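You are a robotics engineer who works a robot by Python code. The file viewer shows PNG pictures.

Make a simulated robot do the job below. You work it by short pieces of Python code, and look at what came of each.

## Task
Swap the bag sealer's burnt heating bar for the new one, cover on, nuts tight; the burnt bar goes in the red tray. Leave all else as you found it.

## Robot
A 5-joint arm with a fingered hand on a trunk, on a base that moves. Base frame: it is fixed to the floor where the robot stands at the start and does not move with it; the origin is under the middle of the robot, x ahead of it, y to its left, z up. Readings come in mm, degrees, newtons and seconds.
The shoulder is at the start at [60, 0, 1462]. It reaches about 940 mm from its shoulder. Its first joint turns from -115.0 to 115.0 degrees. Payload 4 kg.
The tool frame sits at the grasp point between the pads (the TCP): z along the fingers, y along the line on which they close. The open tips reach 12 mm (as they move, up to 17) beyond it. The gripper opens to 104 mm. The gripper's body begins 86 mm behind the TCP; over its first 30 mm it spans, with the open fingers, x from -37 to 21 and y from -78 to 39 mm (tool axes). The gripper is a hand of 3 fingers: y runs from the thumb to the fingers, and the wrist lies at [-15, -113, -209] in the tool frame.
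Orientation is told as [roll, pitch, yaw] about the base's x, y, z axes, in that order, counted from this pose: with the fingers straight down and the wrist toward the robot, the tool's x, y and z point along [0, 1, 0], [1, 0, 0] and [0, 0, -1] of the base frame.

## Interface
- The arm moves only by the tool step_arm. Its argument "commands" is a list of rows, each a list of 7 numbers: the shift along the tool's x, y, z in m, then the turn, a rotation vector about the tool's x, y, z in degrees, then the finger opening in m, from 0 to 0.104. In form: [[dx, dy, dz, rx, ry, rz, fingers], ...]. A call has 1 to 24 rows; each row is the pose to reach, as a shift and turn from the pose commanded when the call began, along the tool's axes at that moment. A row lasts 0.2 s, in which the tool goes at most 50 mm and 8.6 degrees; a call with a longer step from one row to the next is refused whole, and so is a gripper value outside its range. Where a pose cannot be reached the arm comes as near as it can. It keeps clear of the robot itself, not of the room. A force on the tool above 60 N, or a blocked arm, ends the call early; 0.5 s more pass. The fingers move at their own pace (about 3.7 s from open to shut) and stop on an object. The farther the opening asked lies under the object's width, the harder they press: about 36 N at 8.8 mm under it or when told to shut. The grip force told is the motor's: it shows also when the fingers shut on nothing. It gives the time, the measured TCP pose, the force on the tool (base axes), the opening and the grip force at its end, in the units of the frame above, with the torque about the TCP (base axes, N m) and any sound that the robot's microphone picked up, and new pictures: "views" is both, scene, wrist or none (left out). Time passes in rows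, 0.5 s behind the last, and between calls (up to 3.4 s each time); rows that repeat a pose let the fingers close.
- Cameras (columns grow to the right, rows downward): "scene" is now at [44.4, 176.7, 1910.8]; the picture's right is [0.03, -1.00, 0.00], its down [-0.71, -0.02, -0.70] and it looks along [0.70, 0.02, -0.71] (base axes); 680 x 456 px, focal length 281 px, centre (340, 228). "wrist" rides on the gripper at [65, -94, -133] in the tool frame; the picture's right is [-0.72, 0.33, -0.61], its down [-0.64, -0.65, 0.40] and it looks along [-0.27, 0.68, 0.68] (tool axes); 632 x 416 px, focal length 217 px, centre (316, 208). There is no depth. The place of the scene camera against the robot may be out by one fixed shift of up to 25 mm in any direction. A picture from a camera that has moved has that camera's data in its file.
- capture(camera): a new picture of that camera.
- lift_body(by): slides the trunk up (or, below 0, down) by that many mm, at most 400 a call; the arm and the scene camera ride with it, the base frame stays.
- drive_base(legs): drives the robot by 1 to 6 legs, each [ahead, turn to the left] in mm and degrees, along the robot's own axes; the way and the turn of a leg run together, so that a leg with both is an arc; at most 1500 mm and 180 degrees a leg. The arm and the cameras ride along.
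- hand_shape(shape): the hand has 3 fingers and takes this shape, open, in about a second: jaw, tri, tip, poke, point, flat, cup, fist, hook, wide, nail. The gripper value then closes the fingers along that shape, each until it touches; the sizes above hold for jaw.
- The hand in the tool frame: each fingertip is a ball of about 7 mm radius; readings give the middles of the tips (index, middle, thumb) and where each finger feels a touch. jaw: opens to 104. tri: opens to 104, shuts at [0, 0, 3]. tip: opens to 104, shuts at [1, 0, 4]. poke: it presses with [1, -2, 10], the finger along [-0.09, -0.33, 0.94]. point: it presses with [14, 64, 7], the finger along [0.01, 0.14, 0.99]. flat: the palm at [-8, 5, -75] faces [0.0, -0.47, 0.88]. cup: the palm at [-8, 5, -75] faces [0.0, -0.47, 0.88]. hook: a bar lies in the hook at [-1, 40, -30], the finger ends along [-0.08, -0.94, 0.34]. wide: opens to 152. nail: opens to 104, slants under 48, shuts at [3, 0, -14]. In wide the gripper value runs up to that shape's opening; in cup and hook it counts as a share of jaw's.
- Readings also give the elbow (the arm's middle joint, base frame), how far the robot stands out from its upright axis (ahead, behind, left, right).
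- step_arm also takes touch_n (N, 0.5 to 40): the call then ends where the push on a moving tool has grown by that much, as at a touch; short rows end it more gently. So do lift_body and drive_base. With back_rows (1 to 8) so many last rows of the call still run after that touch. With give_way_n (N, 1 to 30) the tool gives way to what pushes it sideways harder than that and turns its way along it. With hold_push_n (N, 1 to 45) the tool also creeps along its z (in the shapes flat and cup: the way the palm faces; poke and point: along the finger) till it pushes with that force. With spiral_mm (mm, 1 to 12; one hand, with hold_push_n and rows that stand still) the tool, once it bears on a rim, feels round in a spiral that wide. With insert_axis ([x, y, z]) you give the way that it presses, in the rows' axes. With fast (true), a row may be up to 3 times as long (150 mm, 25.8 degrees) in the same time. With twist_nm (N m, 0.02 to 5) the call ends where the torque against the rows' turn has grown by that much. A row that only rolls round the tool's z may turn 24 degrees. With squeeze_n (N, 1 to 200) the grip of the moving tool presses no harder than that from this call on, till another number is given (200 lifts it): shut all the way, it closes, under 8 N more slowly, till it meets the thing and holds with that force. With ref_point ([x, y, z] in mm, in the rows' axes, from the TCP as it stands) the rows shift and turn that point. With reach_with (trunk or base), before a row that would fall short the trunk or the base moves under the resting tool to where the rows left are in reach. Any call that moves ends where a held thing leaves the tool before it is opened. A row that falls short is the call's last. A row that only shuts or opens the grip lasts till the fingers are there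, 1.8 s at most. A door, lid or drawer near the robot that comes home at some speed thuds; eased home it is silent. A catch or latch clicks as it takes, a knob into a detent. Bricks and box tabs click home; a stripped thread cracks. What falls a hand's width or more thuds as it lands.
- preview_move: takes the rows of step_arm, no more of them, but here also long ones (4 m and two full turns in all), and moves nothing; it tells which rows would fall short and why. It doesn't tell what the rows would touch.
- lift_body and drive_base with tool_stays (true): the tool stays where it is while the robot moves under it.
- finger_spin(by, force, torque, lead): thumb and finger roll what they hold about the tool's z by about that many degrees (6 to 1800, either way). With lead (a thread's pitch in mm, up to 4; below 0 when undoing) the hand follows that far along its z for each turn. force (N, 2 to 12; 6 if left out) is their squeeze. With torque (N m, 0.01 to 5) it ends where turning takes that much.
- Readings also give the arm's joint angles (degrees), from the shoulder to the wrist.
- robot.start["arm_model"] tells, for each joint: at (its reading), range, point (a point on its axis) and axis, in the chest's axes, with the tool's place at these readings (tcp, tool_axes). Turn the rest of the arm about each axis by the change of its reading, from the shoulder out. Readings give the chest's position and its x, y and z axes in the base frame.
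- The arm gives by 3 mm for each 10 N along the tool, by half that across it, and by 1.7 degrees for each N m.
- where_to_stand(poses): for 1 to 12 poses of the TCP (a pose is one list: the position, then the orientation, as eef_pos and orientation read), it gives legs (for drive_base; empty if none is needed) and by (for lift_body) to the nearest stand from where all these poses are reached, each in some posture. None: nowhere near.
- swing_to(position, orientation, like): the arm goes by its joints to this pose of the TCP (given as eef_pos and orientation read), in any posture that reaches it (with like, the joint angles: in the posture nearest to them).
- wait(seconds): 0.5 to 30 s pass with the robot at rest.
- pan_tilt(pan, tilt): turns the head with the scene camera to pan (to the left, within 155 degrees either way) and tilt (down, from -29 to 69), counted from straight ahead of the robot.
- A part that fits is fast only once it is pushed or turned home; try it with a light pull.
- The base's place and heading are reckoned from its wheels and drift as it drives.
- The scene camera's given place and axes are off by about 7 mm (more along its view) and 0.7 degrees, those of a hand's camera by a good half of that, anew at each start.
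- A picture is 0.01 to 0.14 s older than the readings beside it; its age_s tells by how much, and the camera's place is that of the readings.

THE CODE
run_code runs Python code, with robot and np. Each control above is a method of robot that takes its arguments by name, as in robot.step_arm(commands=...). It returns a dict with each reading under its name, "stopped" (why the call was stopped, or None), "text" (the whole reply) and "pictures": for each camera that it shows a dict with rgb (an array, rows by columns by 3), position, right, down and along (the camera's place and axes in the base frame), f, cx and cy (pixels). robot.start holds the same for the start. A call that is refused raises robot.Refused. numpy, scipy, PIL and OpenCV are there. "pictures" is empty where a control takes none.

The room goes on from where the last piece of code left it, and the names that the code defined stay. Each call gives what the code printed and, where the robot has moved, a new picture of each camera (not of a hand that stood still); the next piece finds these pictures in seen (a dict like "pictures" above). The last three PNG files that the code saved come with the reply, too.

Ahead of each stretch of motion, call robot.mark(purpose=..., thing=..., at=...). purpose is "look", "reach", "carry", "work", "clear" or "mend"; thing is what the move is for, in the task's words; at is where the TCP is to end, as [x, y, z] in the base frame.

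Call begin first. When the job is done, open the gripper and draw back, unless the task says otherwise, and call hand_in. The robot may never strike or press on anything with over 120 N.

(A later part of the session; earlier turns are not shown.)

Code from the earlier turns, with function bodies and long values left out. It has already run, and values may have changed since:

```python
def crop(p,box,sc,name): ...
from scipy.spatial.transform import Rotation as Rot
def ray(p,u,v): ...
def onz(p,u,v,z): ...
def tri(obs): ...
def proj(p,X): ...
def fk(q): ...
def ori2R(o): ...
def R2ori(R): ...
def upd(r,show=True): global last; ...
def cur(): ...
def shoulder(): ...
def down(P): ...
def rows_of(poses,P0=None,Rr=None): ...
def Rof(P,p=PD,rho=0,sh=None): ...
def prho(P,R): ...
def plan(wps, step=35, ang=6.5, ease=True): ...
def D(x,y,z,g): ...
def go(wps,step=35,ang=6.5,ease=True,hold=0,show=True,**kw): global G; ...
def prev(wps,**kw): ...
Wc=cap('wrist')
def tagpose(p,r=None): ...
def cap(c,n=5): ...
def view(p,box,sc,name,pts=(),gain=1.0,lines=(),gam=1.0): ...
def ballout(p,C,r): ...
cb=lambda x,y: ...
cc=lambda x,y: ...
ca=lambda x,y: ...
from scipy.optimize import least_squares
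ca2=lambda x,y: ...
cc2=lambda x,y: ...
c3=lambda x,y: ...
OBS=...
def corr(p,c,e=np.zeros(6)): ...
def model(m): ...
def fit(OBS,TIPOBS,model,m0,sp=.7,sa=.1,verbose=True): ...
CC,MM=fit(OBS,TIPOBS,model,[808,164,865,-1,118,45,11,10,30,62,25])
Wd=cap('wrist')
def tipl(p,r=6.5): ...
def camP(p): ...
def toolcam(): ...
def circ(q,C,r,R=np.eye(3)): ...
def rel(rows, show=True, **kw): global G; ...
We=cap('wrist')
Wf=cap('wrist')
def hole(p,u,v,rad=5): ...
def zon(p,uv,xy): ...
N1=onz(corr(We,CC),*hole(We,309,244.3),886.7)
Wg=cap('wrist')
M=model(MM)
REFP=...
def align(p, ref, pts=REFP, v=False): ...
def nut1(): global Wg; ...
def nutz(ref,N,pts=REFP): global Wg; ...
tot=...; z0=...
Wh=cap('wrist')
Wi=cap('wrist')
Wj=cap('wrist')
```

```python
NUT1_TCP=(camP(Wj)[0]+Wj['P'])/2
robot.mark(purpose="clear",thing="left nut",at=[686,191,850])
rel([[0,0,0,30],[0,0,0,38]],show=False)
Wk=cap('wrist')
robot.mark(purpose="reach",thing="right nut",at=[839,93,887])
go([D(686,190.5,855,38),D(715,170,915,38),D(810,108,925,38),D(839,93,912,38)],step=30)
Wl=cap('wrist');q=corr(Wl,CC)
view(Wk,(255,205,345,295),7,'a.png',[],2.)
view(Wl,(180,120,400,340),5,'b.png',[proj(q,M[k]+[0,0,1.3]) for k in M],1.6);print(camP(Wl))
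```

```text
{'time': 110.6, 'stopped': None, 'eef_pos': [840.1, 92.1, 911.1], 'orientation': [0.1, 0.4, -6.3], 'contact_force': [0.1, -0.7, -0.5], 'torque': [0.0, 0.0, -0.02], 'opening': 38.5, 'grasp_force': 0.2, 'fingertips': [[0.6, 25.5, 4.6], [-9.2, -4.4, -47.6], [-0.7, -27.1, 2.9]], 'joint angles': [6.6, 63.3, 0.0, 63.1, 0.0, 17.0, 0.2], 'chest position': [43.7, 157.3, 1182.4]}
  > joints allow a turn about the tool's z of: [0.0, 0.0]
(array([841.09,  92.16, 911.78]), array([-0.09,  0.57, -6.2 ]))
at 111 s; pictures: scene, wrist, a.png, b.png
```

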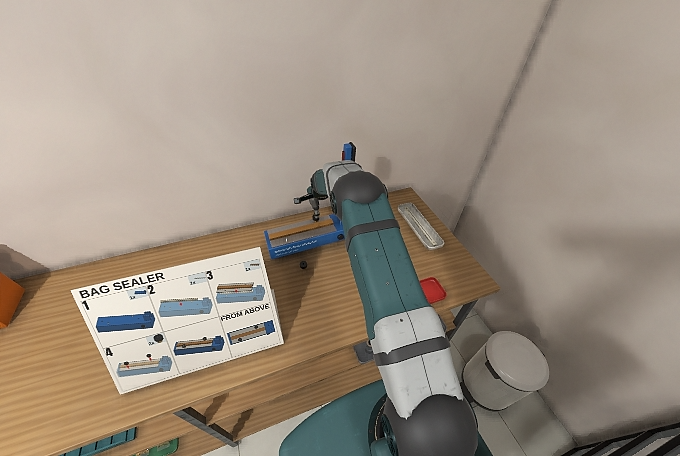

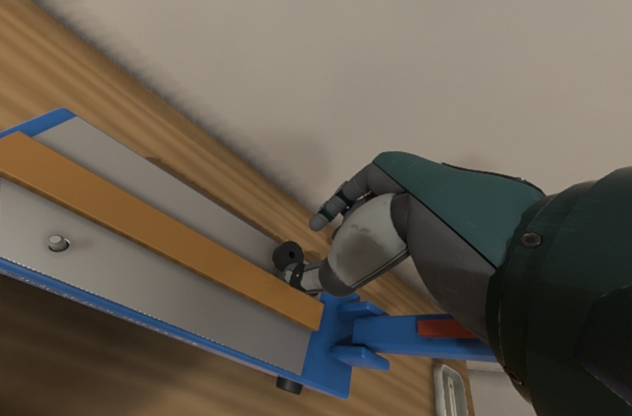

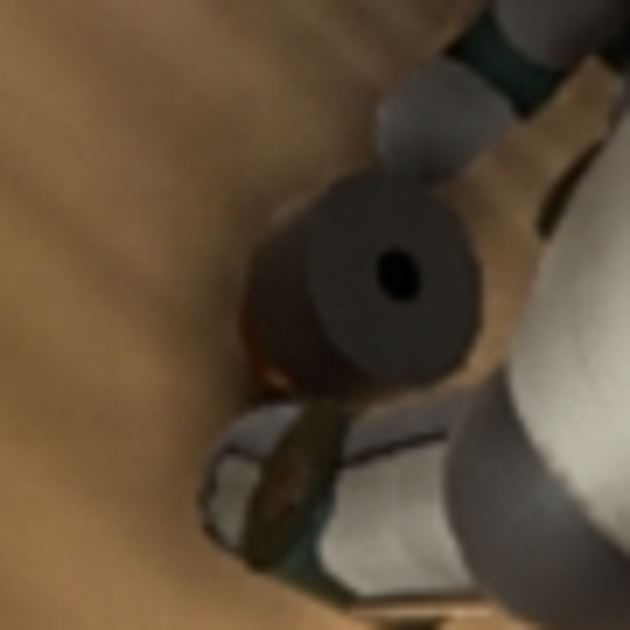

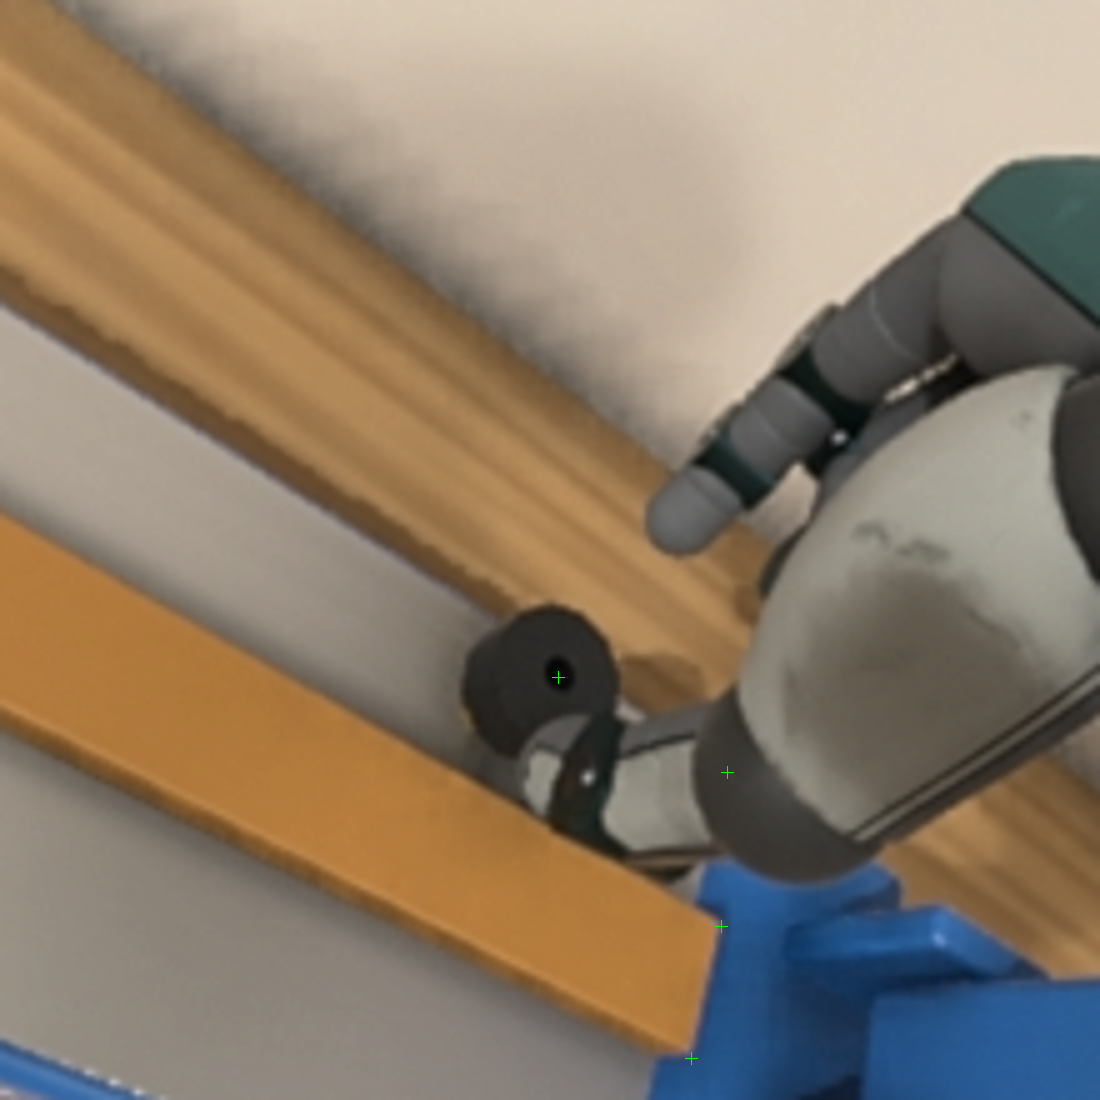

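```python
h=hole(Wl,291.8,254.8,4.5);N2=onz(q,*h,886.7);print(h,N2)
print('nut1 in tool at grip',onz(toolcam(),*hole(We,309,244.3),-.8))
d=N2-camP(Wl)[0];d=np.array([d[0]+.3,d[1]-.8,886.6-911.5]);print(d)
P=cur()[0]+d
go([D(P[0],P[1],P[2]+12,38),D(*P,34)],step=9,touch_n=3)
Wm=cap('wrist');h=hole(Wm,309,244.3,6);h=hole(Wm,*h);print(h,camP(Wm),onz(toolcam(),*h,0))
view(Wm,(275,215,335,280),12,'a.png',[h],2.5)
view(Wl,(0,95,130,285),6,'b.png',[proj(q,M[k]+[0,0,1.3]) for k in M],1.3)
```

```text
[291.84 254.87] [839.5   92.13 886.7 ]
nut1 in tool at grip [ 1.2   0.36 -0.8 ]
[ -1.29  -0.83 -24.9 ]
{'time': 112.1, 'stopped': None, 'eef_pos': [839.1, 91.7, 886.8], 'orientation': [0.0, -0.2, -6.5], 'contact_force': [0.5, 0.0, -0.5], 'torque': [-0.01, 0.01, 0.0], 'opening': 34.2, 'grasp_force': 0.0, 'fingertips': [[0.3, 24.8, 3.9], [-9.4, -3.2, -46.9], [0.6, -25.7, 3.1]], 'joint angles': [6.7, 65.4, 0.0, 63.6, 0.0, 13.8, 0.1], 'chest position': [44.0, 157.3, 1182.4]}
  > joints allow a turn about the tool's z of: [0.0, 0.0]
[307.74 244.01] (array([838.82,  90.31, 887.21]), array([-0.14, -0.09, -6.17])) [1.71 0.31 0.  ]
at 112 s; pictures: scene, wrist, a.png, b.png
```

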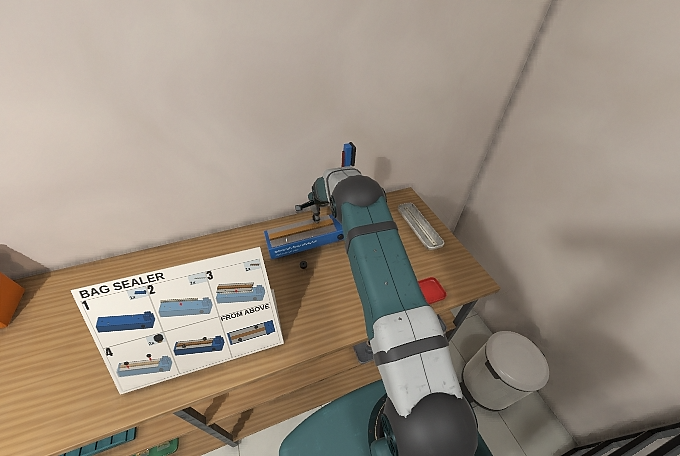

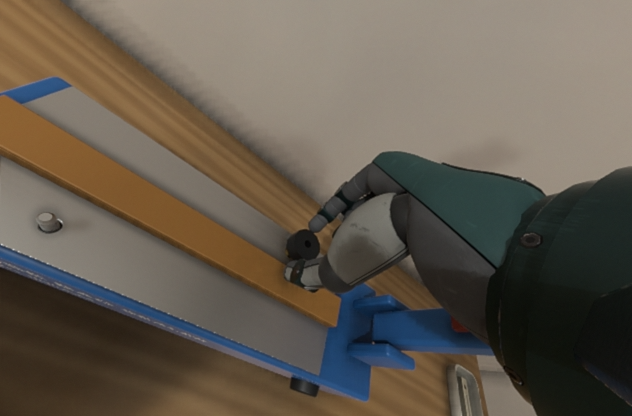

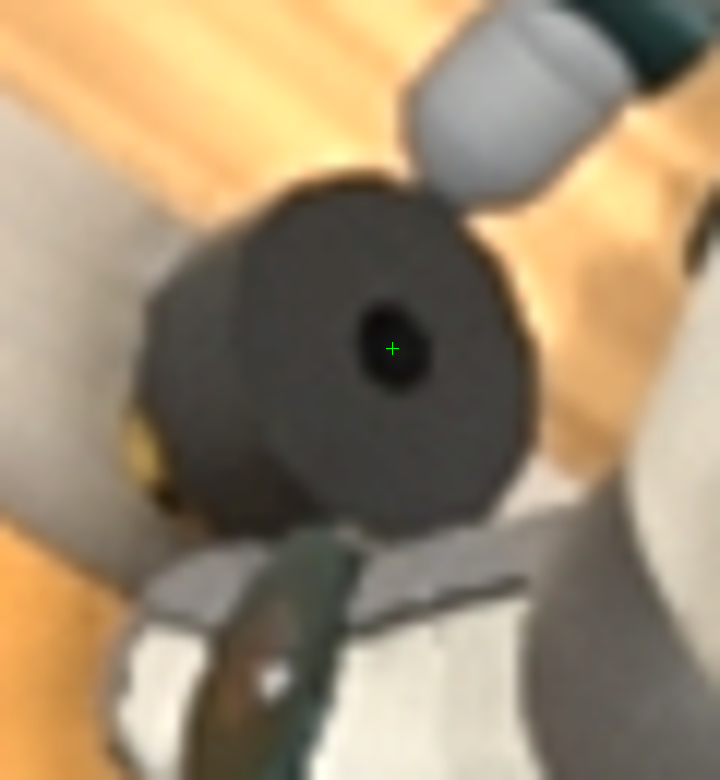

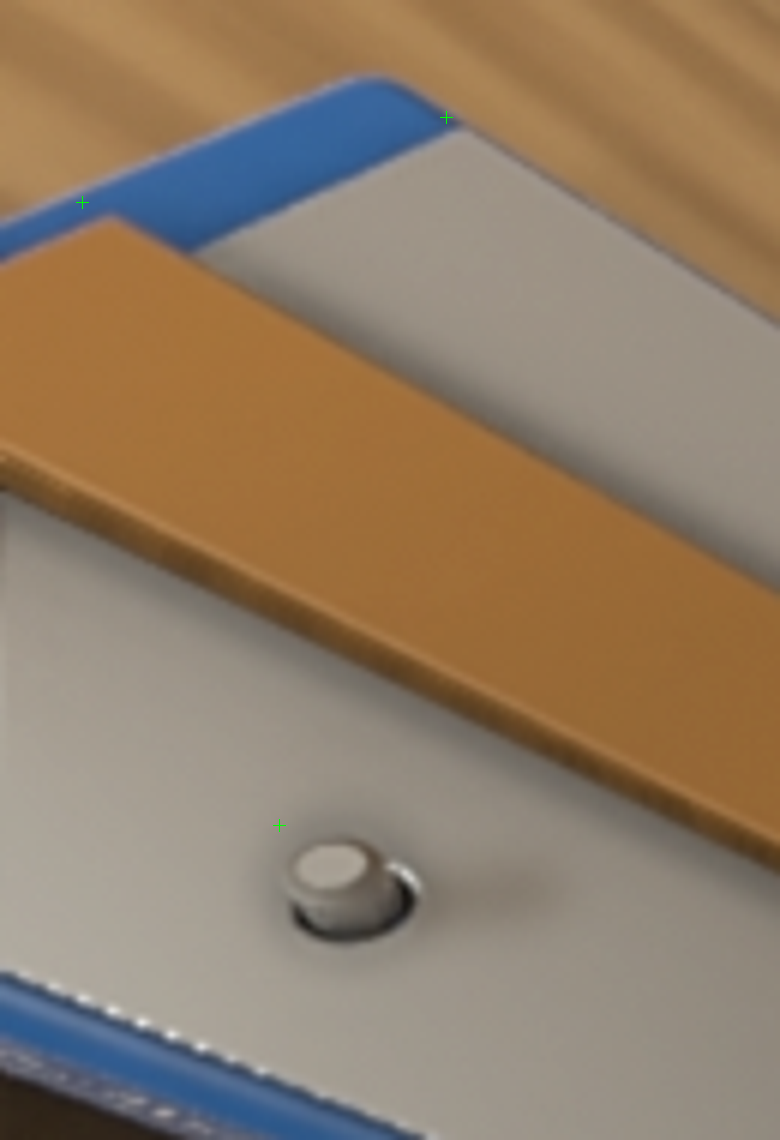

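```python
robot.mark(purpose="work",thing="right nut",at=[839,91,887])
N2m=onz(corr(Wm,CC),*h,886.7)
qm=corr(Wm,CC)
REFP2=[M[k]+[0,0,1.3] for k in('rfr','rbr','cfr')]+[onz(qm,72,86,863),onz(qm,47,220,870),onz(qm,305,388,828),onz(qm,369,398,858),onz(qm,352,349,862)]
for by,f in((-355,10),(-355,7)):
    r=upd(robot.finger_spin(by=by,force=f),False)
    X,H=nutz(Wm,N2m,REFP2);print(r['stopped'],r['fingers rolled'],r['strokes'],r['opening'],X-N2m,H)
    if r['stopped'] or X[2]-N2m[2]<.6: break
```

```text
None -354.0 11 29.3 [0.02 0.03 1.48] [838.59  90.19 887.36]
None -354.0 10 33.0 [0.1  0.13 2.71] [838.62  90.21 887.37]
at 159 s; pictures: scene, wrist, a.png
```

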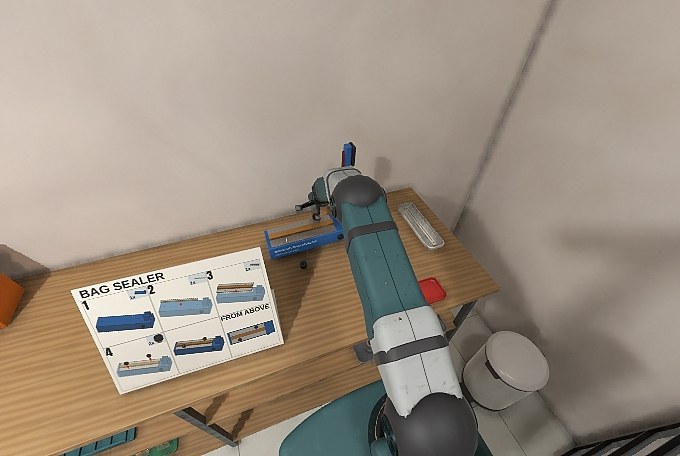

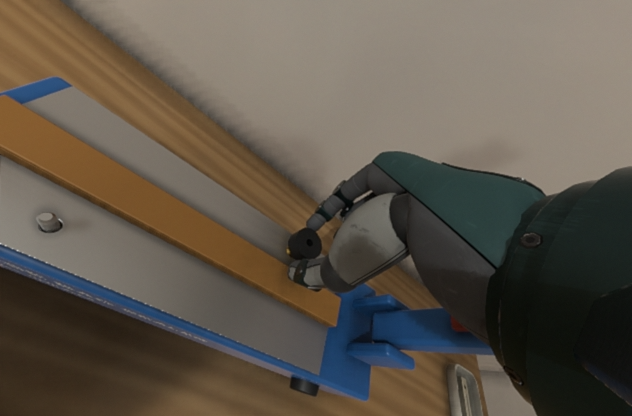

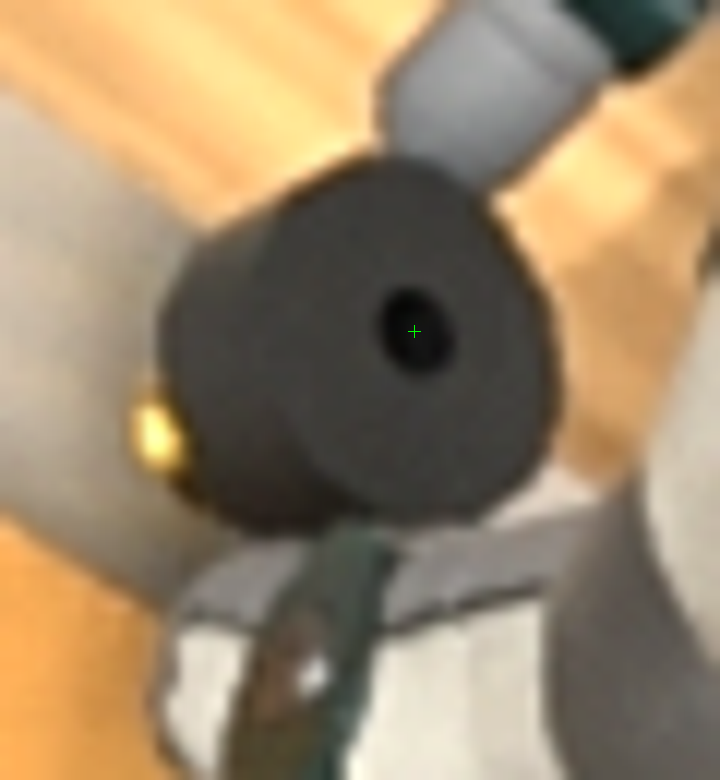

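```python
r=upd(robot.finger_spin(by=-115,force=6),False)
X,H=nutz(Wm,N2m,REFP2);print(r['stopped'],r['fingers rolled'],r['strokes'],r['opening'],X-N2m,H)
Wm2=Wg
rel([[.8,0,0,0],[.8,0,0,0]],squeeze_n=7,show=False)
rel([[0,0,-z,0] for z in (1,2,3,4,6,9,13,17)],touch_n=3)
Wn=cap('wrist');view(Wn,(255,205,345,295),10,'a.png',[],2.);print(camP(Wn))
```

```text
None -114.0 4 32.5 [-0.01 -0.01  3.32] [838.64  90.2  887.38]
{'time': 173.2, 'stopped': None, 'eef_pos': [839.2, 91.1, 904.1], 'orientation': [0.0, -0.2, -6.5], 'contact_force': [-0.1, 0.3, -0.3], 'torque': [0.01, -0.03, -0.02], 'opening': 22.6, 'grasp_force': 6.7, 'fingertips': [[1.4, 16.2, 3.7], [-8.1, -2.3, -58.6], [-0.9, -17.6, 3.1]], 'joint angles': [6.7, 63.5, 0.0, 64.4, 0.0, 15.0, 0.1], 'chest position': [43.9, 157.3, 1182.3]}
  > touch: [[1.4, 12.3, 4.3], -, [-0.1, -12.8, 2.2]]
  > joints allow a turn about the tool's z of: [0.0, 0.0]
(array([839.73,  90.7 , 903.89]), array([-0.15, -0.13, -6.23]))
at 173 s; pictures: scene, wrist, a.png
```

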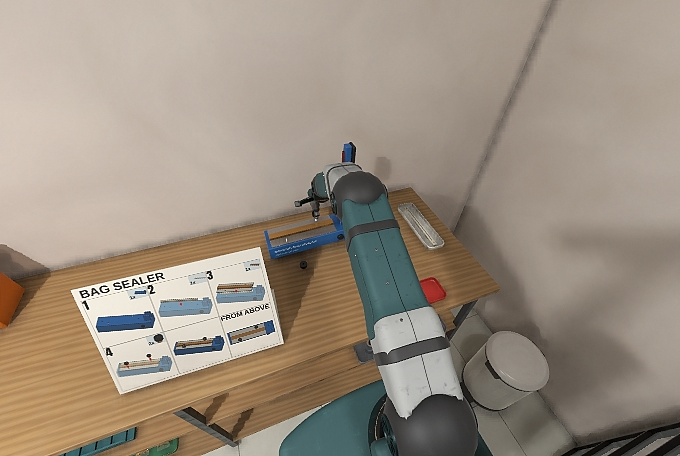

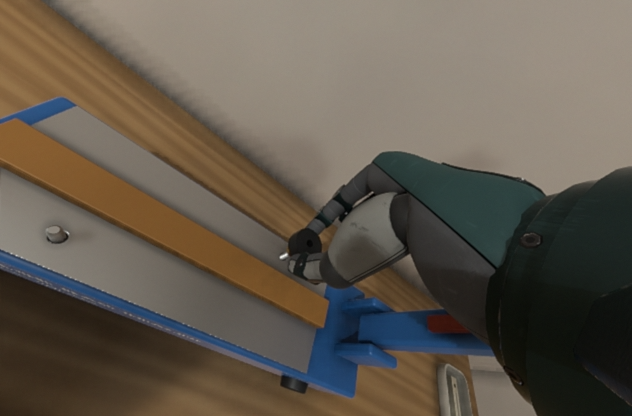

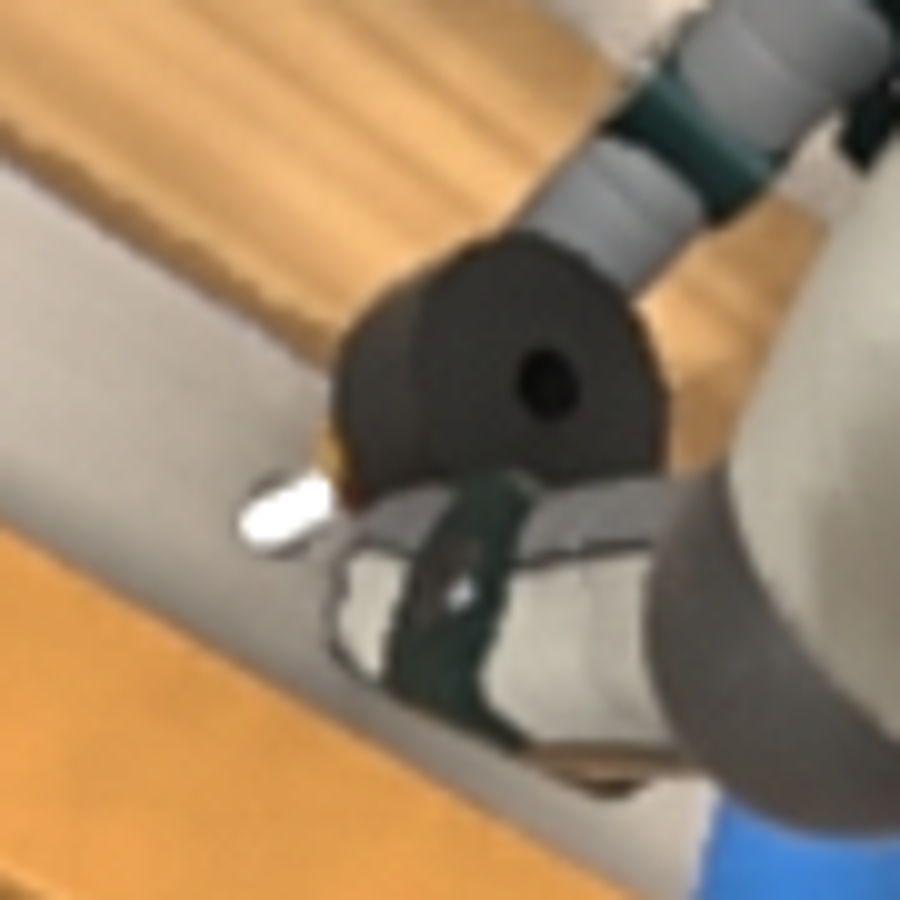

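```python
robot.mark(purpose="carry",thing="right nut",at=[686,115,822])
go([D(830,92,917,0),D(725,110,908,0),D(686,115,833,0)],step=28,show=False)
P=cur()[0]
go([D(P[0],P[1],814,0)],step=2,ease=False,touch_n=2)
Wo=cap('wrist');view(Wo,(255,205,345,295),8,'a.png',[],2.);print(camP(Wo),hole(Wo,310.4,244.2))
```

```text
{'time': 177.8, 'stopped': "stopped in row 8: the force on the tool changed by as much as was asked; the commanded pose now lies on the row's line, as far along as the tool got", 'eef_pos': [685.2, 114.7, 821.6], 'orientation': [-0.1, 0.0, -5.4], 'contact_force': [0.0, 0.1, 1.1], 'torque': [0.03, 0.0, -0.01], 'opening': 21.5, 'grasp_force': 7.2, 'fingertips': [[0.1, 16.1, 4.3], [-8.1, -2.3, -58.6], [-0.1, -18.2, 3.1]], 'joint angles': [6.0, 55.4, 0.0, 102.4, 0.0, -14.8, -0.1], 'chest position': [43.8, 157.3, 1182.3]}
  > touch: [[-0.1, 12.9, 4.5], -, [-0.6, -12.0, 2.6]]
  > joints allow a turn about the tool's z of: [0.0, 0.0]
  > stopped in row 8: the force on the tool changed by as much as was asked; the commanded pose now lies on the row's line, as far along as the tool got
(array([686.22, 114.63, 820.93]), array([-0.34,  0.16, -5.39])) [309.93 242.91]
at 178 s; pictures: scene, wrist, a.png
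```

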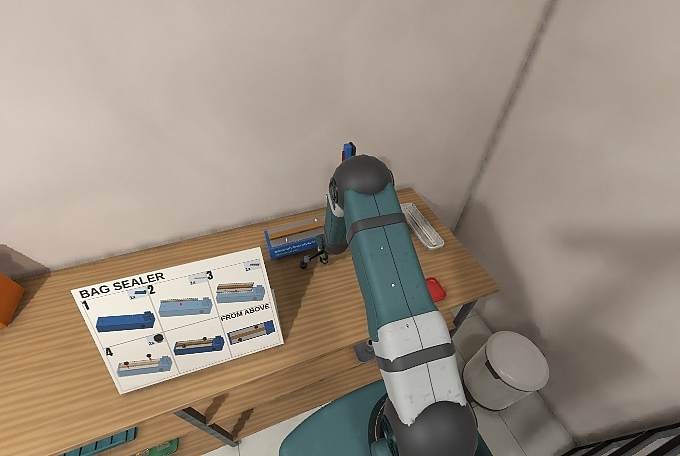

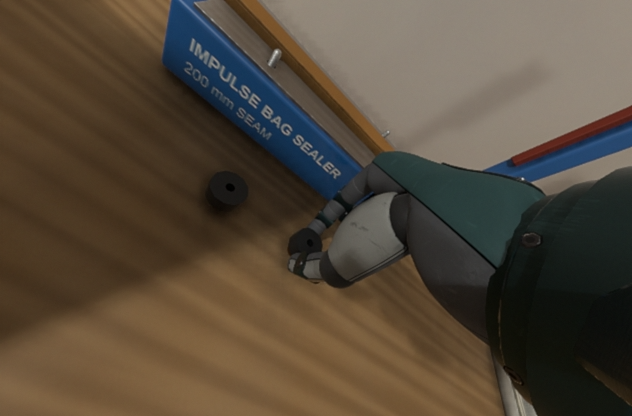

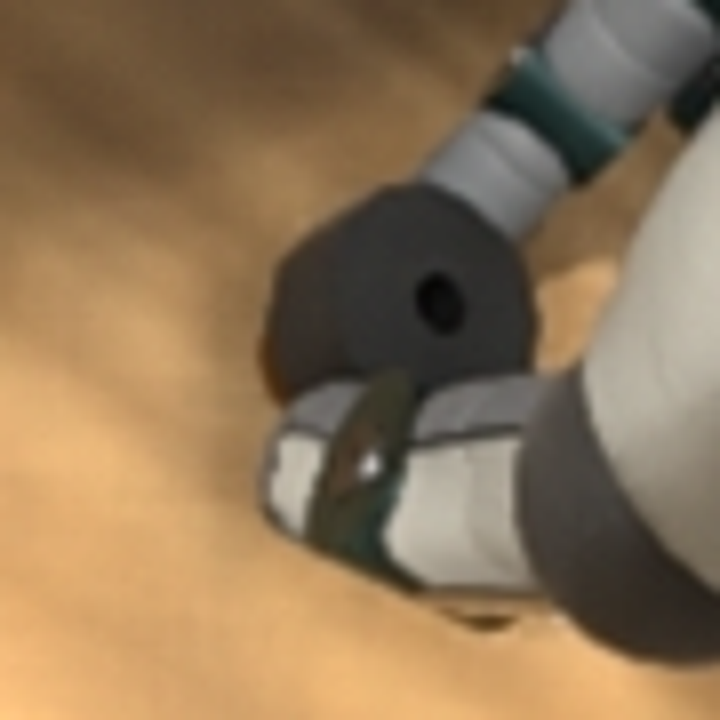

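```python
NUT2_TCP=(camP(Wo)[0]+Wo['P'])/2
robot.mark(purpose="clear",thing="right nut",at=[686,115,860])
rel([[0,0,0,30],[0,0,0,38]],show=False)
Wo2=cap('wrist')
robot.mark(purpose="reach",thing="cover",at=[809,158,875])
go([D(686,115,852,44),D(720,128,905,60),D(809,158,912,80)],step=30,show=False)
upd(robot.hand_shape(shape='jaw'));G=104.
Wp=cap('wrist');q=corr(Wp,CC)
view(Wp,(80,110,260,290),6,'a.png',[proj(q,M[k]+[0,0,1.3]) for k in M],1.5)
view(Wp,(290,240,470,416),6,'b.png',[proj(q,M[k]+[0,0,1.3]) for k in M],1.5)
view(Wo2,(160,0,400,220),5,'c.png',[proj(corr(Wo2,CC),M[k]+[0,0,1.3]) for k in M],2)
```

```text
{'time': 182.4, 'stopped': None, 'eef_pos': [807.7, 158.9, 911.9], 'orientation': [-0.3, 0.1, -1.0], 'contact_force': [-0.3, -0.3, 0.3], 'torque': [0.0, 0.02, 0.0], 'opening': 93.8, 'grasp_force': 0.0, 'fingertips': [[5.5, 58.9, 3.3], [-11.7, 52.9, 5.5], [-0.1, -58.6, 2.6]], 'joint angles': [1.5, 57.1, 0.0, 75.9, 0.0, 10.1, -0.3], 'chest position': [43.9, 157.4, 1182.3]}
at 184 s; pictures: scene, wrist, a.png, b.png, c.png
```

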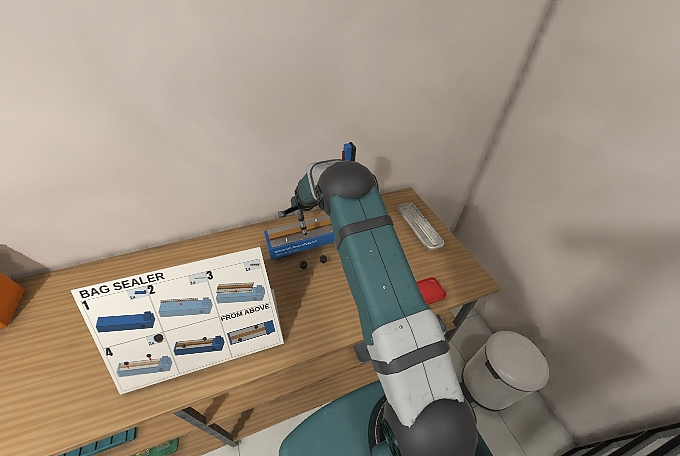

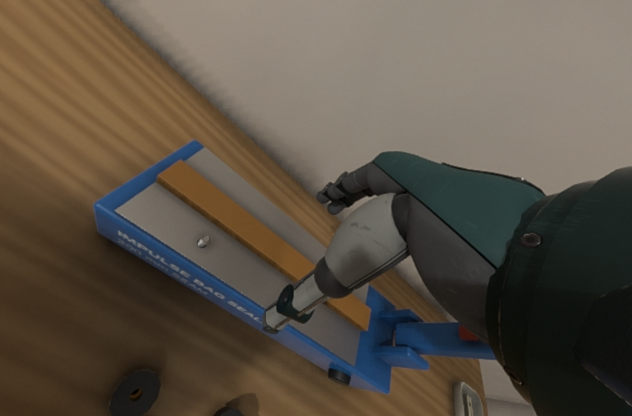

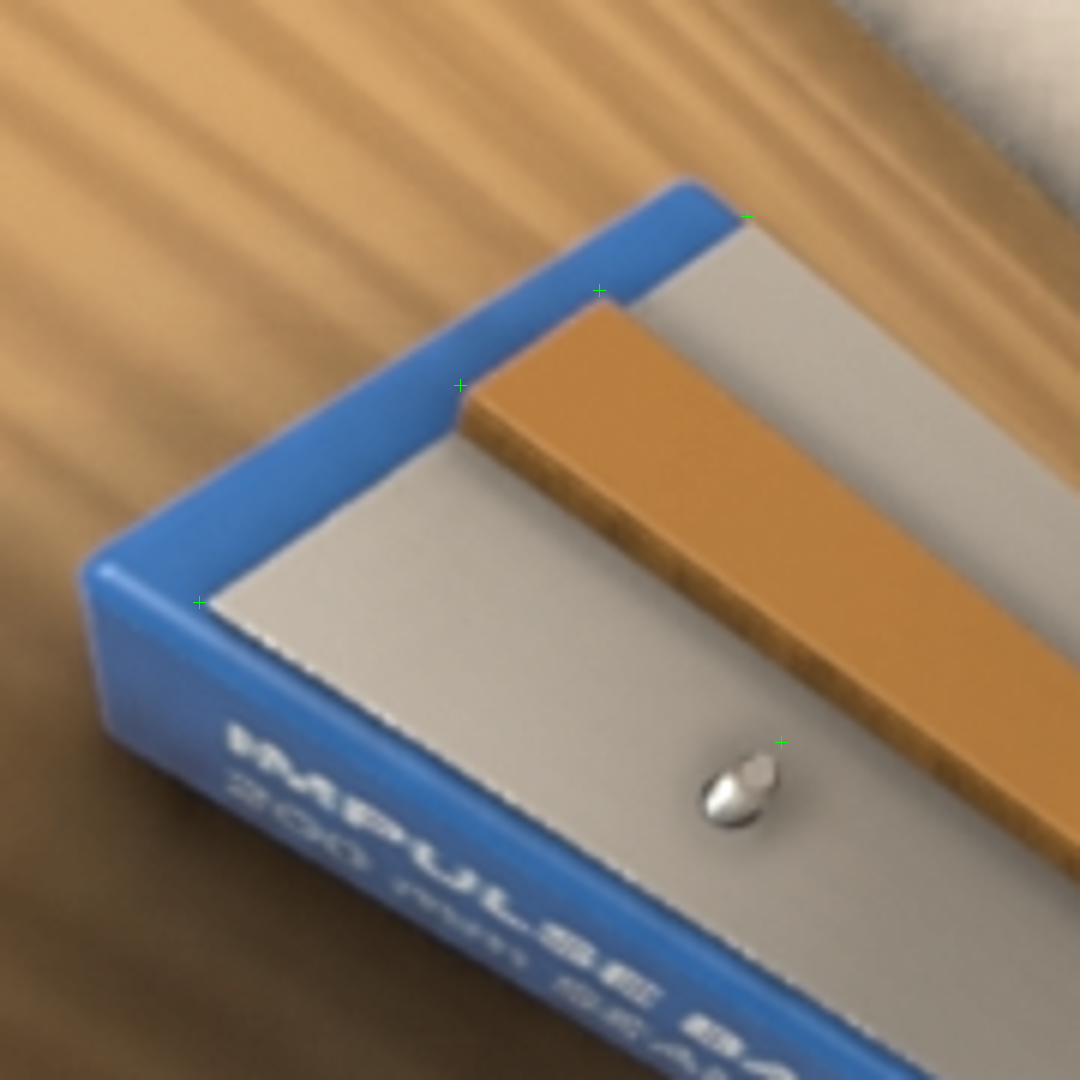

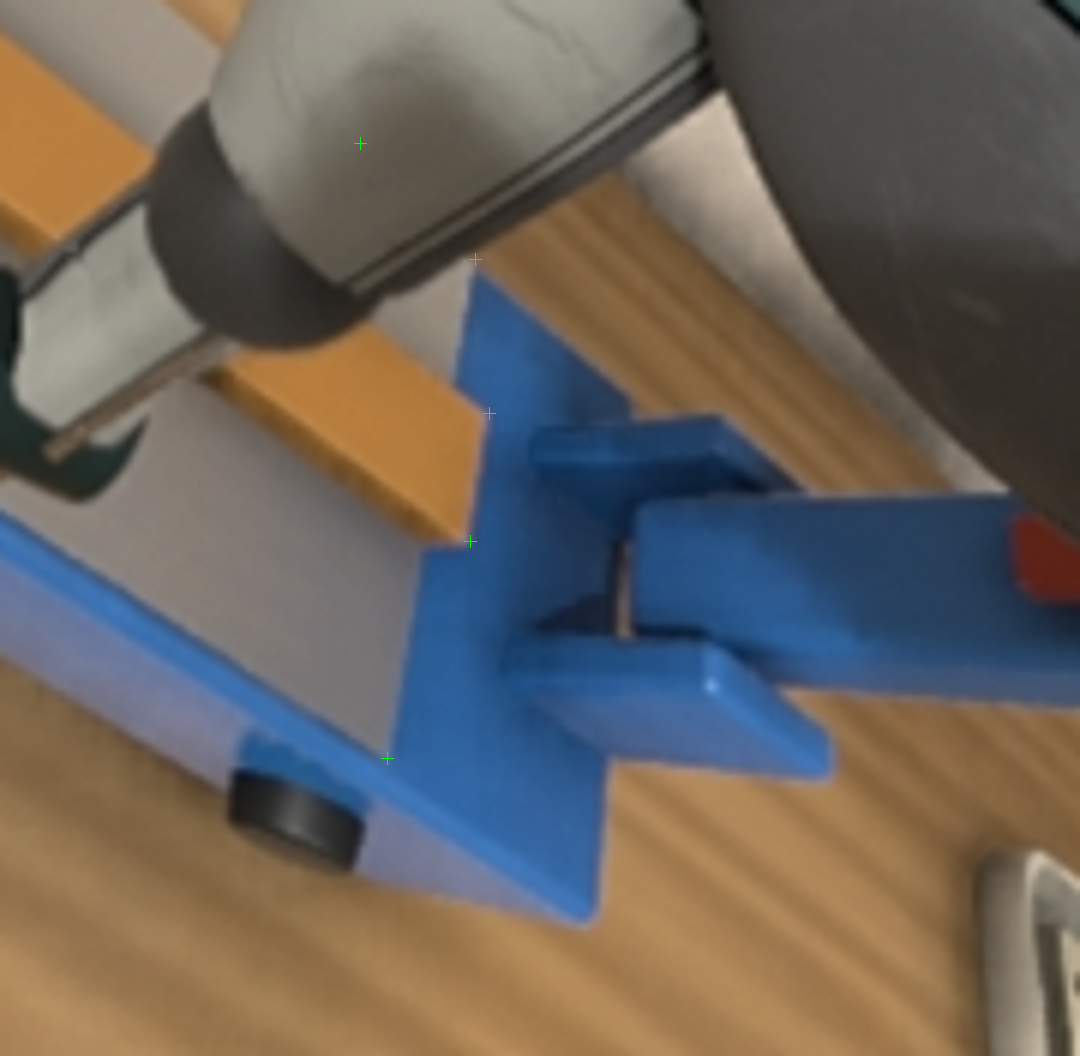

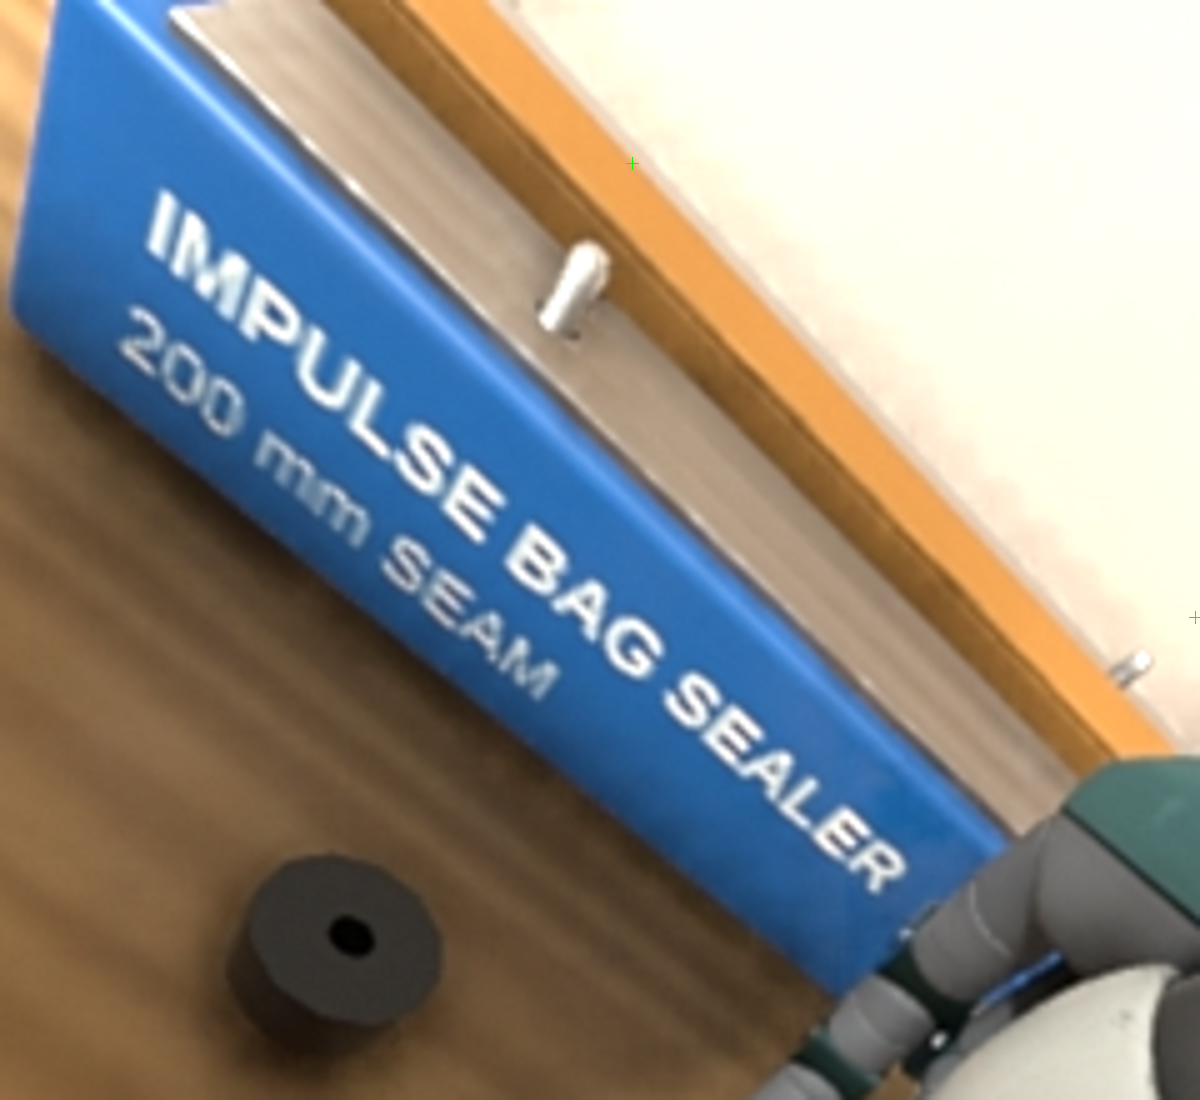

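```python
K1=0.;FS=1.
def proj(p,X):
    d=np.array(X,float)-p['position'];z=d@p['along'];x=(d@p['right'])/z;y=(d@p['down'])/z
    k=(1+K1*(x*x+y*y))*FS if p['cx']==316 else 1
    return np.array([p['cx']+p['f']*x*k,p['cy']+p['f']*y*k]).T
def ray(p,u,v):
    x0=(u-p['cx'])/p['f'];y0=(v-p['cy'])/p['f'];x,y=x0,y0
    if p['cx']==316:
        for i in range(15): k=(1+K1*(x*x+y*y))*FS;x,y=x0/k,y0/k
    d=np.array(p['along'])+np.array(p['right'])*x+np.array(p['down'])*y
    return np.array(p['position'],float),d/np.linalg.norm(d)
ALLW=[Wc,Wd,We,Wh,Wi,Wj,Wl,Wm,Wn,Wo,Wp]
ct=np.array([p['R'].T@(p['position']-p['P']) for p in ALLW]);print(ct.mean(0),ct.std(0))
crs=Rot.from_matrix([p['R'].T@np.array([p['right'],p['down'],p['along']]).T for p in ALLW]);print((crs*crs.mean().inv()).as_rotvec(degrees=True).std(0))
CT=ct.mean(0);CR=crs.mean().as_matrix()
def avgpose(p):
    if 'P' in p and not p.get('avg'):
        Mx=np.array([p['right'],p['down'],p['along']]).T
        Mx=Rot.from_matrix([Mx,p['R']@CR]).mean().as_matrix()
        p['position']=(p['position']+p['P']+p['R']@CT)/2;p['right'],p['down'],p['along']=Mx.T;p['avg']=True
    return p
for p in ALLW+[Wk,Wo2,Wf,Wm2]: avgpose(p)
_cap=cap
def cap(c,n=5):
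    p=_cap(c,n);return avgpose(p) if c=='wrist' else p
def ob(p,box,sc,**k): return [(n,p,box[0]+x/sc,box[1]+y/sc) for n,(x,y) in k.items()]
OBS2=OBS+ob(Wp,(80,110),6,cfl=(205,601),cbl=(751,222),rfl=(465,392),rbl=(604,296),s1=(759,771),h1=(733,798))+ob(Wp,(290,240),6,cfr=(386,760),cbr=(476,262),rfr=(468,543),rbr=(489,412))\
 +ob(Wo2,(160,0),5,cfl=(167,11),s1=(592,251),s2=(1143,660),t1=(351,936),h1=(560,318))+ob(Wl,(0,95),6,cbl=(465,126),rbl=(113,214),s1=(331,866),h1=(356,899))+ob(Wl,(180,120),5,rfr=(689,1054),rbr=(722,923))\
 +[('n2',Wl,291.84,254.87),('n1',We,*hole(We,309,244.3)),('n1',Wd,*hole(Wd,308.7,245.4)),('n2',Wd,370+316/8,255+207/8),('rfr',Wd,370+450/8,255+741/8),('n2',Wm,307.74,244.01),('t1',Wk,*hole(Wk,312,244.3))]
def model2(m):
    global K1,FS
    K1=m[15];FS=m[16]
    o=model(m);o['s1']=o['n1']+[0,0,m[11]-m[10]];o['s2']=o['n2']+[0,0,m[11]-m[10]];o['h1']=o['n1']-[0,0,m[10]];o['h2']=o['n2']-[0,0,m[10]];o['t1']=np.array(m[12:15]);return o
TIPOBS=[(np.array([0.3,29.3,3.9]),255+686/11,200+238/11,1.),(np.array([0.3,32.3,4.1]),190+767/6,140+480/6,1.),(np.array([0.3,25.5,4.0]),255+61.2,200+23.9,1.),(np.array([0.3,25.7,4.1]),180+682/5,120+520/5,1.),(np.array([-0.3,-29.5,3.0]),255+412/11,200+850/11,2.5)]
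CC,MM=fit(OBS2,TIPOBS,model2,np.r_[MM,12,686,191,824,0,1],sp=.55,sa=.07)
M=model2(MM);print(K1,FS,M)
```

```text
[  63.75  -94.33 -132.45] [0.75 0.9  0.79]
[0.06 0.08 0.1 ]
cam [-0.18  1.59 -5.95 -0.36  0.38 -0.05] [0.54 0.55 2.34 0.12 0.1  0.13]
model [808.59 157.81 863.11  -0.64 121.55  45.98  11.71  10.05  30.73  64.86
  23.41  11.75 686.03 190.38 823.34  -0.     1.  ] 
 sd [1.42 0.9  1.64 0.18 0.33 0.16 0.1  0.22 0.13 0.2  0.31 0.32 1.78 0.79
 2.23 0.   0.  ]
[[-0.34 -0.19 -0.38 -0.05 -0.01 -0.02]
 [ 0.31  0.27  0.52  0.01  0.02  0.05]
 [ 0.12 -0.48  0.01 -0.02  0.07 -0.04]
 [-0.07  0.01 -0.21 -0.02 -0.03  0.01]
 [-0.06  0.06 -0.45  0.04 -0.05 -0.03]
 [-0.42  0.49  0.04  0.03 -0.01 -0.03]
 [ 0.5   0.23  0.2   0.    0.    0.06]
 [ 0.29 -0.22  0.32  0.01  0.02 -0.  ]
 [-0.1  -0.17  0.11 -0.01  0.02 -0.01]
 [-0.25 -0.   -0.17 -0.01 -0.01  0.  ]
 [ 0.03  0.    0.02  0.    0.   -0.  ]]
[('n1', (-0.0, -0.1)), ('n1', (-0.1, -0.2)), ('n1', (0.3, 0.0)), ('n2', (0.1, 0.2)), ('n2', (0.2, -0.0)), ('cfl', (0.0, -0.2)), ('cfl', (0.2, 0.1)), ('cfl', (-0.1, 0.2)), ('cbl', (0.2, 0.0)), ('cbl', (0.5, 0.0)), ('cbl', (0.1, 0.2)), ('rfl', (0.0, 0.2)), ('rfl', (-0.0, -0.1)), ('rfl', (-0.0, 0.2)), ('rbl', (-0.3, 0.4)), ('rbl', (-0.3, -0.4)), ('rbl', (0.0, -0.1)), ('cfr', (0.1, 0.1)), ('cfr', (-0.1, -0.4)), ('cbr', (-0.1, 0.2)), ('rfr', (-0.2, 0.1)), ('rfr', (-0.2, 0.2)), ('rbr', (0.0, -0.2)), ('rbr', (0.2, -0.1)), ('n1', (-0.3, 0.3)), ('n2', (-0.1, -0.0)), ('cfr', (0.2, -0.1)), ('cfl', (0.2, 0.6)), ('cbl', (-0.0, -0.2)), ('rfl', (0.0, -0.3)), ('rbl', (0.1, -0.2)), ('s1', (-0.3, 0.2)), ('h1', (-0.0, 0.2)), ('cfr', (0.3, -0.1)), ('cbr', (-0.3, -0.3)), ('rfr', (0.0, -0.2)), ('rbr', (-0.2, 0.3)), ('cfl', (0.0, -0.4)), ('s1', (0.2, 0.6)), ('s2', (0.3, -0.4)), ('t1', (-0.0, 0.0)), ('h1', (-0.8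, 0.2)), ('cbl', (-0.1, 0.0)), ('rbl', (0.1, -0.2)), ('s1', (0.1, -0.4)), ('h1', (0.1, 0.2)), ('rfr', (0.3, 0.1)), ('rbr', (-0.3, 0.0)), ('n2', (-0.1, 0.2)), ('n1', (0.1, -0.0)), ('n1', (-0.1, 0.0)), ('n2', (0.3, 0.3)), ('rfr', (-0.0, -0.2)), ('n2', (-0.1, 0.1)), ('t1', (0.0, -0.0))] [ 0.03 -0.22  0.45 -0.76 -0.21  0.48 -0.41  0.26  0.32  0.06]
-0.0030104707526724677 1.001084389779445 {'n1': array([778.59, 223.  , 886.51]), 'n2': array([838.6 ,  92.61, 886.51]), 'cfl': array([763.97, 279.86, 863.11]), 'cbl': array([855.93, 278.84, 863.11]), 'cfr': array([761.26,  36.77, 863.11]), 'cbr': array([853.22,  35.75, 863.11]), 'rfl': array([798.24, 279.48, 873.16]), 'rbl': array([821.66, 279.22, 873.16]), 'rfr': array([795.53,  36.39, 873.16]), 'rbr': array([818.95,  36.13, 873.16]), 's1': array([778.59, 223.  , 874.85]), 's2': array([838.6 ,  92.61, 874.85]), 'h1': array([778.59, 223.  , 863.11]), 'h2': array([838.6 ,  92.61, 863.11]), 't1': array([686.03, 190.38, 823.34])}
at 184 s; pictures: none, as the robot has not moved
```

```python
def locate(p,obs,MOD=None,sp=.7,sa=.08,v=True):
    # refine a wrist picture's pose from known points; gives the tool pose and the corrected camera
    MOD=MOD or M
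    f=lambda e:np.r_[np.concatenate([(proj(corr(p,CC,e),MOD[o[0]])-o[2:4])/.35 for o in obs]),e[:3]/sp,e[3:]/sa]
    so=least_squares(f,np.zeros(6));q=corr(p,CC,so.x);P,o=camP(corr(p,np.zeros(6),so.x))
    if v: print('tool',P,o,'res',so.fun[:-6]*.35)
    return P,ori2R(o),q
Pt,Rt,q=locate(Wp,[o for o in OBS2 if o[1] is Wp])
off=cur()[0]-Pt
T=np.array([808.6,159.3,875.8])+off
go([D(T[0],T[1],T[2]+16,50),D(*T,36)],step=4,touch_n=3)
Wq=cap('wrist');q=corr(Wq,CC);print(camP(Wq))
view(Wq,(255,205,345,295),10,'a.png',[],2.,[ballout(q,Wq['P']+Wq['R']@t,6.5) for t in Wq['tips']])
```

```text
tool [806.96 158.95 911.49] [-0.19  0.15 -0.9 ] res [ 0.22  0.57 -0.01 -0.26  0.06 -0.36  0.07 -0.23 -0.29  0.22 -0.04  0.15
  0.25 -0.12 -0.29 -0.27  0.03 -0.14 -0.21  0.26]
{'time': 189.1, 'stopped': None, 'eef_pos': [809.1, 159.9, 875.5], 'orientation': [0.1, -0.4, -1.2], 'contact_force': [-0.6, 0.4, 0.4], 'torque': [0.0, 0.0, 0.0], 'opening': 35.6, 'grasp_force': 0.1, 'fingertips': [[6.0, 24.5, 3.6], [-10.9, 25.0, 4.4], [-0.4, -25.9, 2.6]], 'joint angles': [1.4, 61.5, 0.0, 73.9, 0.0, 7.3, 0.2], 'chest position': [43.9, 157.3, 1182.4]}
  > joints allow a turn about the tool's z of: [0.0, 0.0]
(array([809.33, 159.65, 876.19]), array([ 0.08, -0.32, -1.14]))
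at 189 s; pictures: scene, wrist, a.png
```

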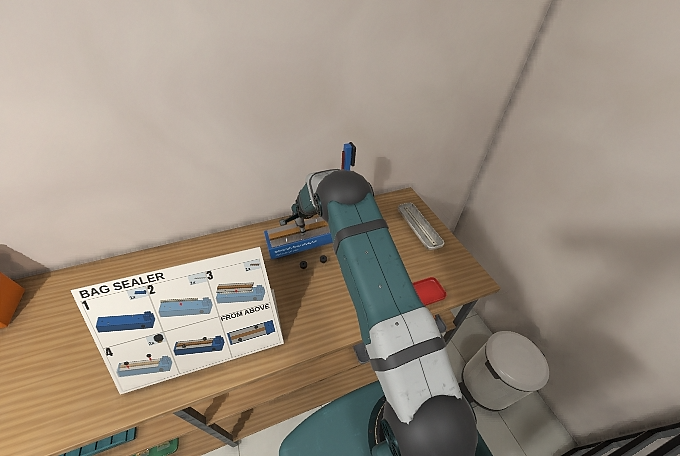

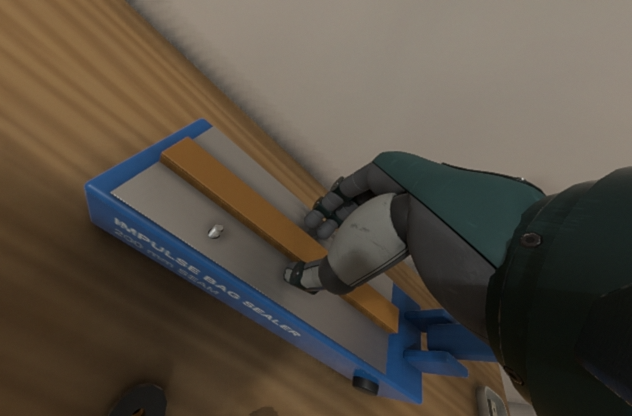

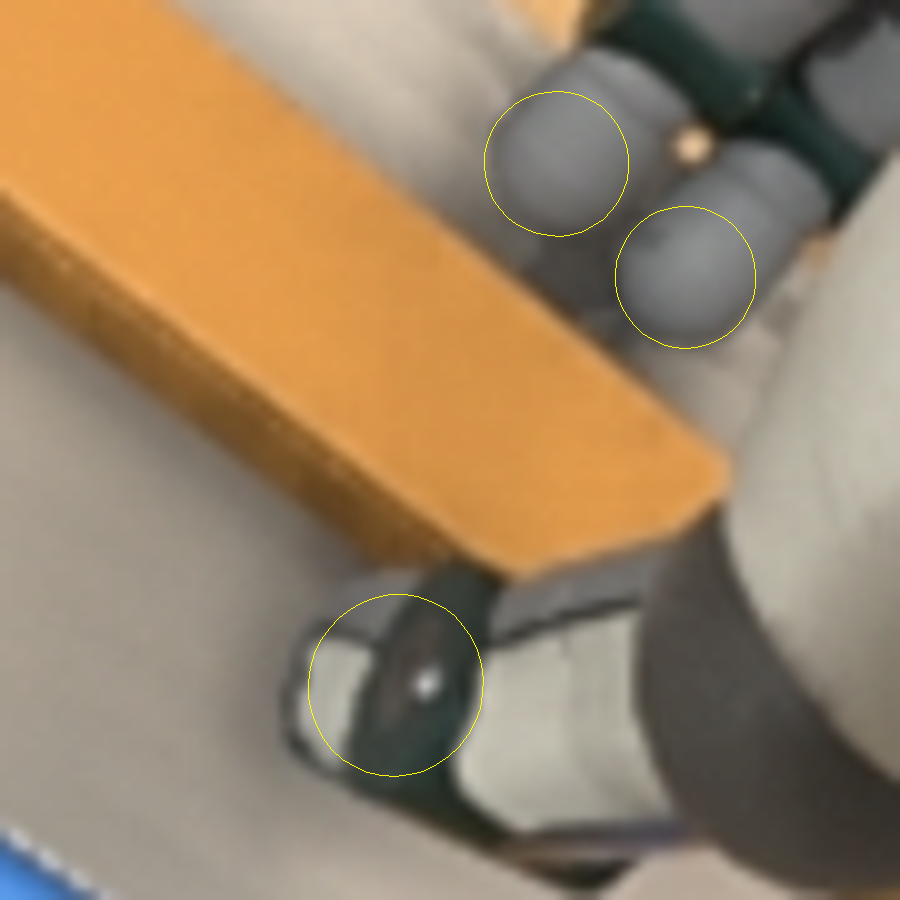

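```python
rel([[0,0,1.6,32],[0,0,1.6,0],[0,0,1.6,0]],squeeze_n=18)
Wr=cap('wrist');print(camP(Wr))
robot.mark(purpose="carry",thing="cover",at=[570,165,815])
rel([[0,0,-z,0] for z in (1.5,3,5,8,11,15,20,25)],touch_n=9)
Ws=cap('wrist');print(camP(Ws))
view(Wr,(70,100,450,416),3,'a.png',[],1.5);view(Ws,(70,100,450,416),3,'b.png',[],1.5)
```

```text
{'time': 190.6, 'stopped': None, 'eef_pos': [810.6, 160.4, 874.1], 'orientation': [0.1, -0.3, -1.2], 'contact_force': [0.0, -0.3, 2.1], 'torque': [0.03, 0.01, 0.03], 'opening': 19.0, 'grasp_force': 17.9, 'fingertips': [[5.8, 15.2, 4.6], [-10.3, 15.9, 4.4], [0.7, -17.9, 3.7]], 'joint angles': [1.4, 61.7, 0.0, 73.8, 0.0, 7.3, 0.2], 'chest position': [43.8, 157.3, 1182.3]}
  > mean force: [-0.24, -0.31, 1.19]
  > touch: [[5.8, 10.8, 4.1], [-11.0, 10.9, 3.1], [0.7, -14.2, 3.2]]
  > joints allow a turn about the tool's z of: [0.0, 0.0]
(array([810.18, 160.13, 874.64]), array([ 0.09, -0.28, -1.2 ]))
{'time': 192.6, 'stopped': None, 'eef_pos': [809.9, 159.6, 899.1], 'orientation': [0.1, -0.4, -1.2], 'contact_force': [0.5, -0.1, -1.3], 'torque': [0.02, -0.06, -0.03], 'opening': 18.1, 'grasp_force': 17.8, 'fingertips': [[4.7, 15.3, 3.7], [-10.3, 15.9, 4.4], [0.7, -17.9, 3.7]], 'joint angles': [1.4, 58.8, 0.0, 75.1, 0.0, 8.8, 0.1], 'chest position': [43.9, 157.3, 1182.3]}
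  > touch: [[4.9, 11.0, 4.0], [-10.7, 11.0, 3.8], [-0.1, -12.7, 2.9]]
  > joints allow a turn about the tool's z of: [0.0, 0.0]
(array([809.97, 159.79, 898.77]), array([ 0.08, -0.37, -1.21]))
at 193 s; pictures: scene, wrist, a.png, b.png
```

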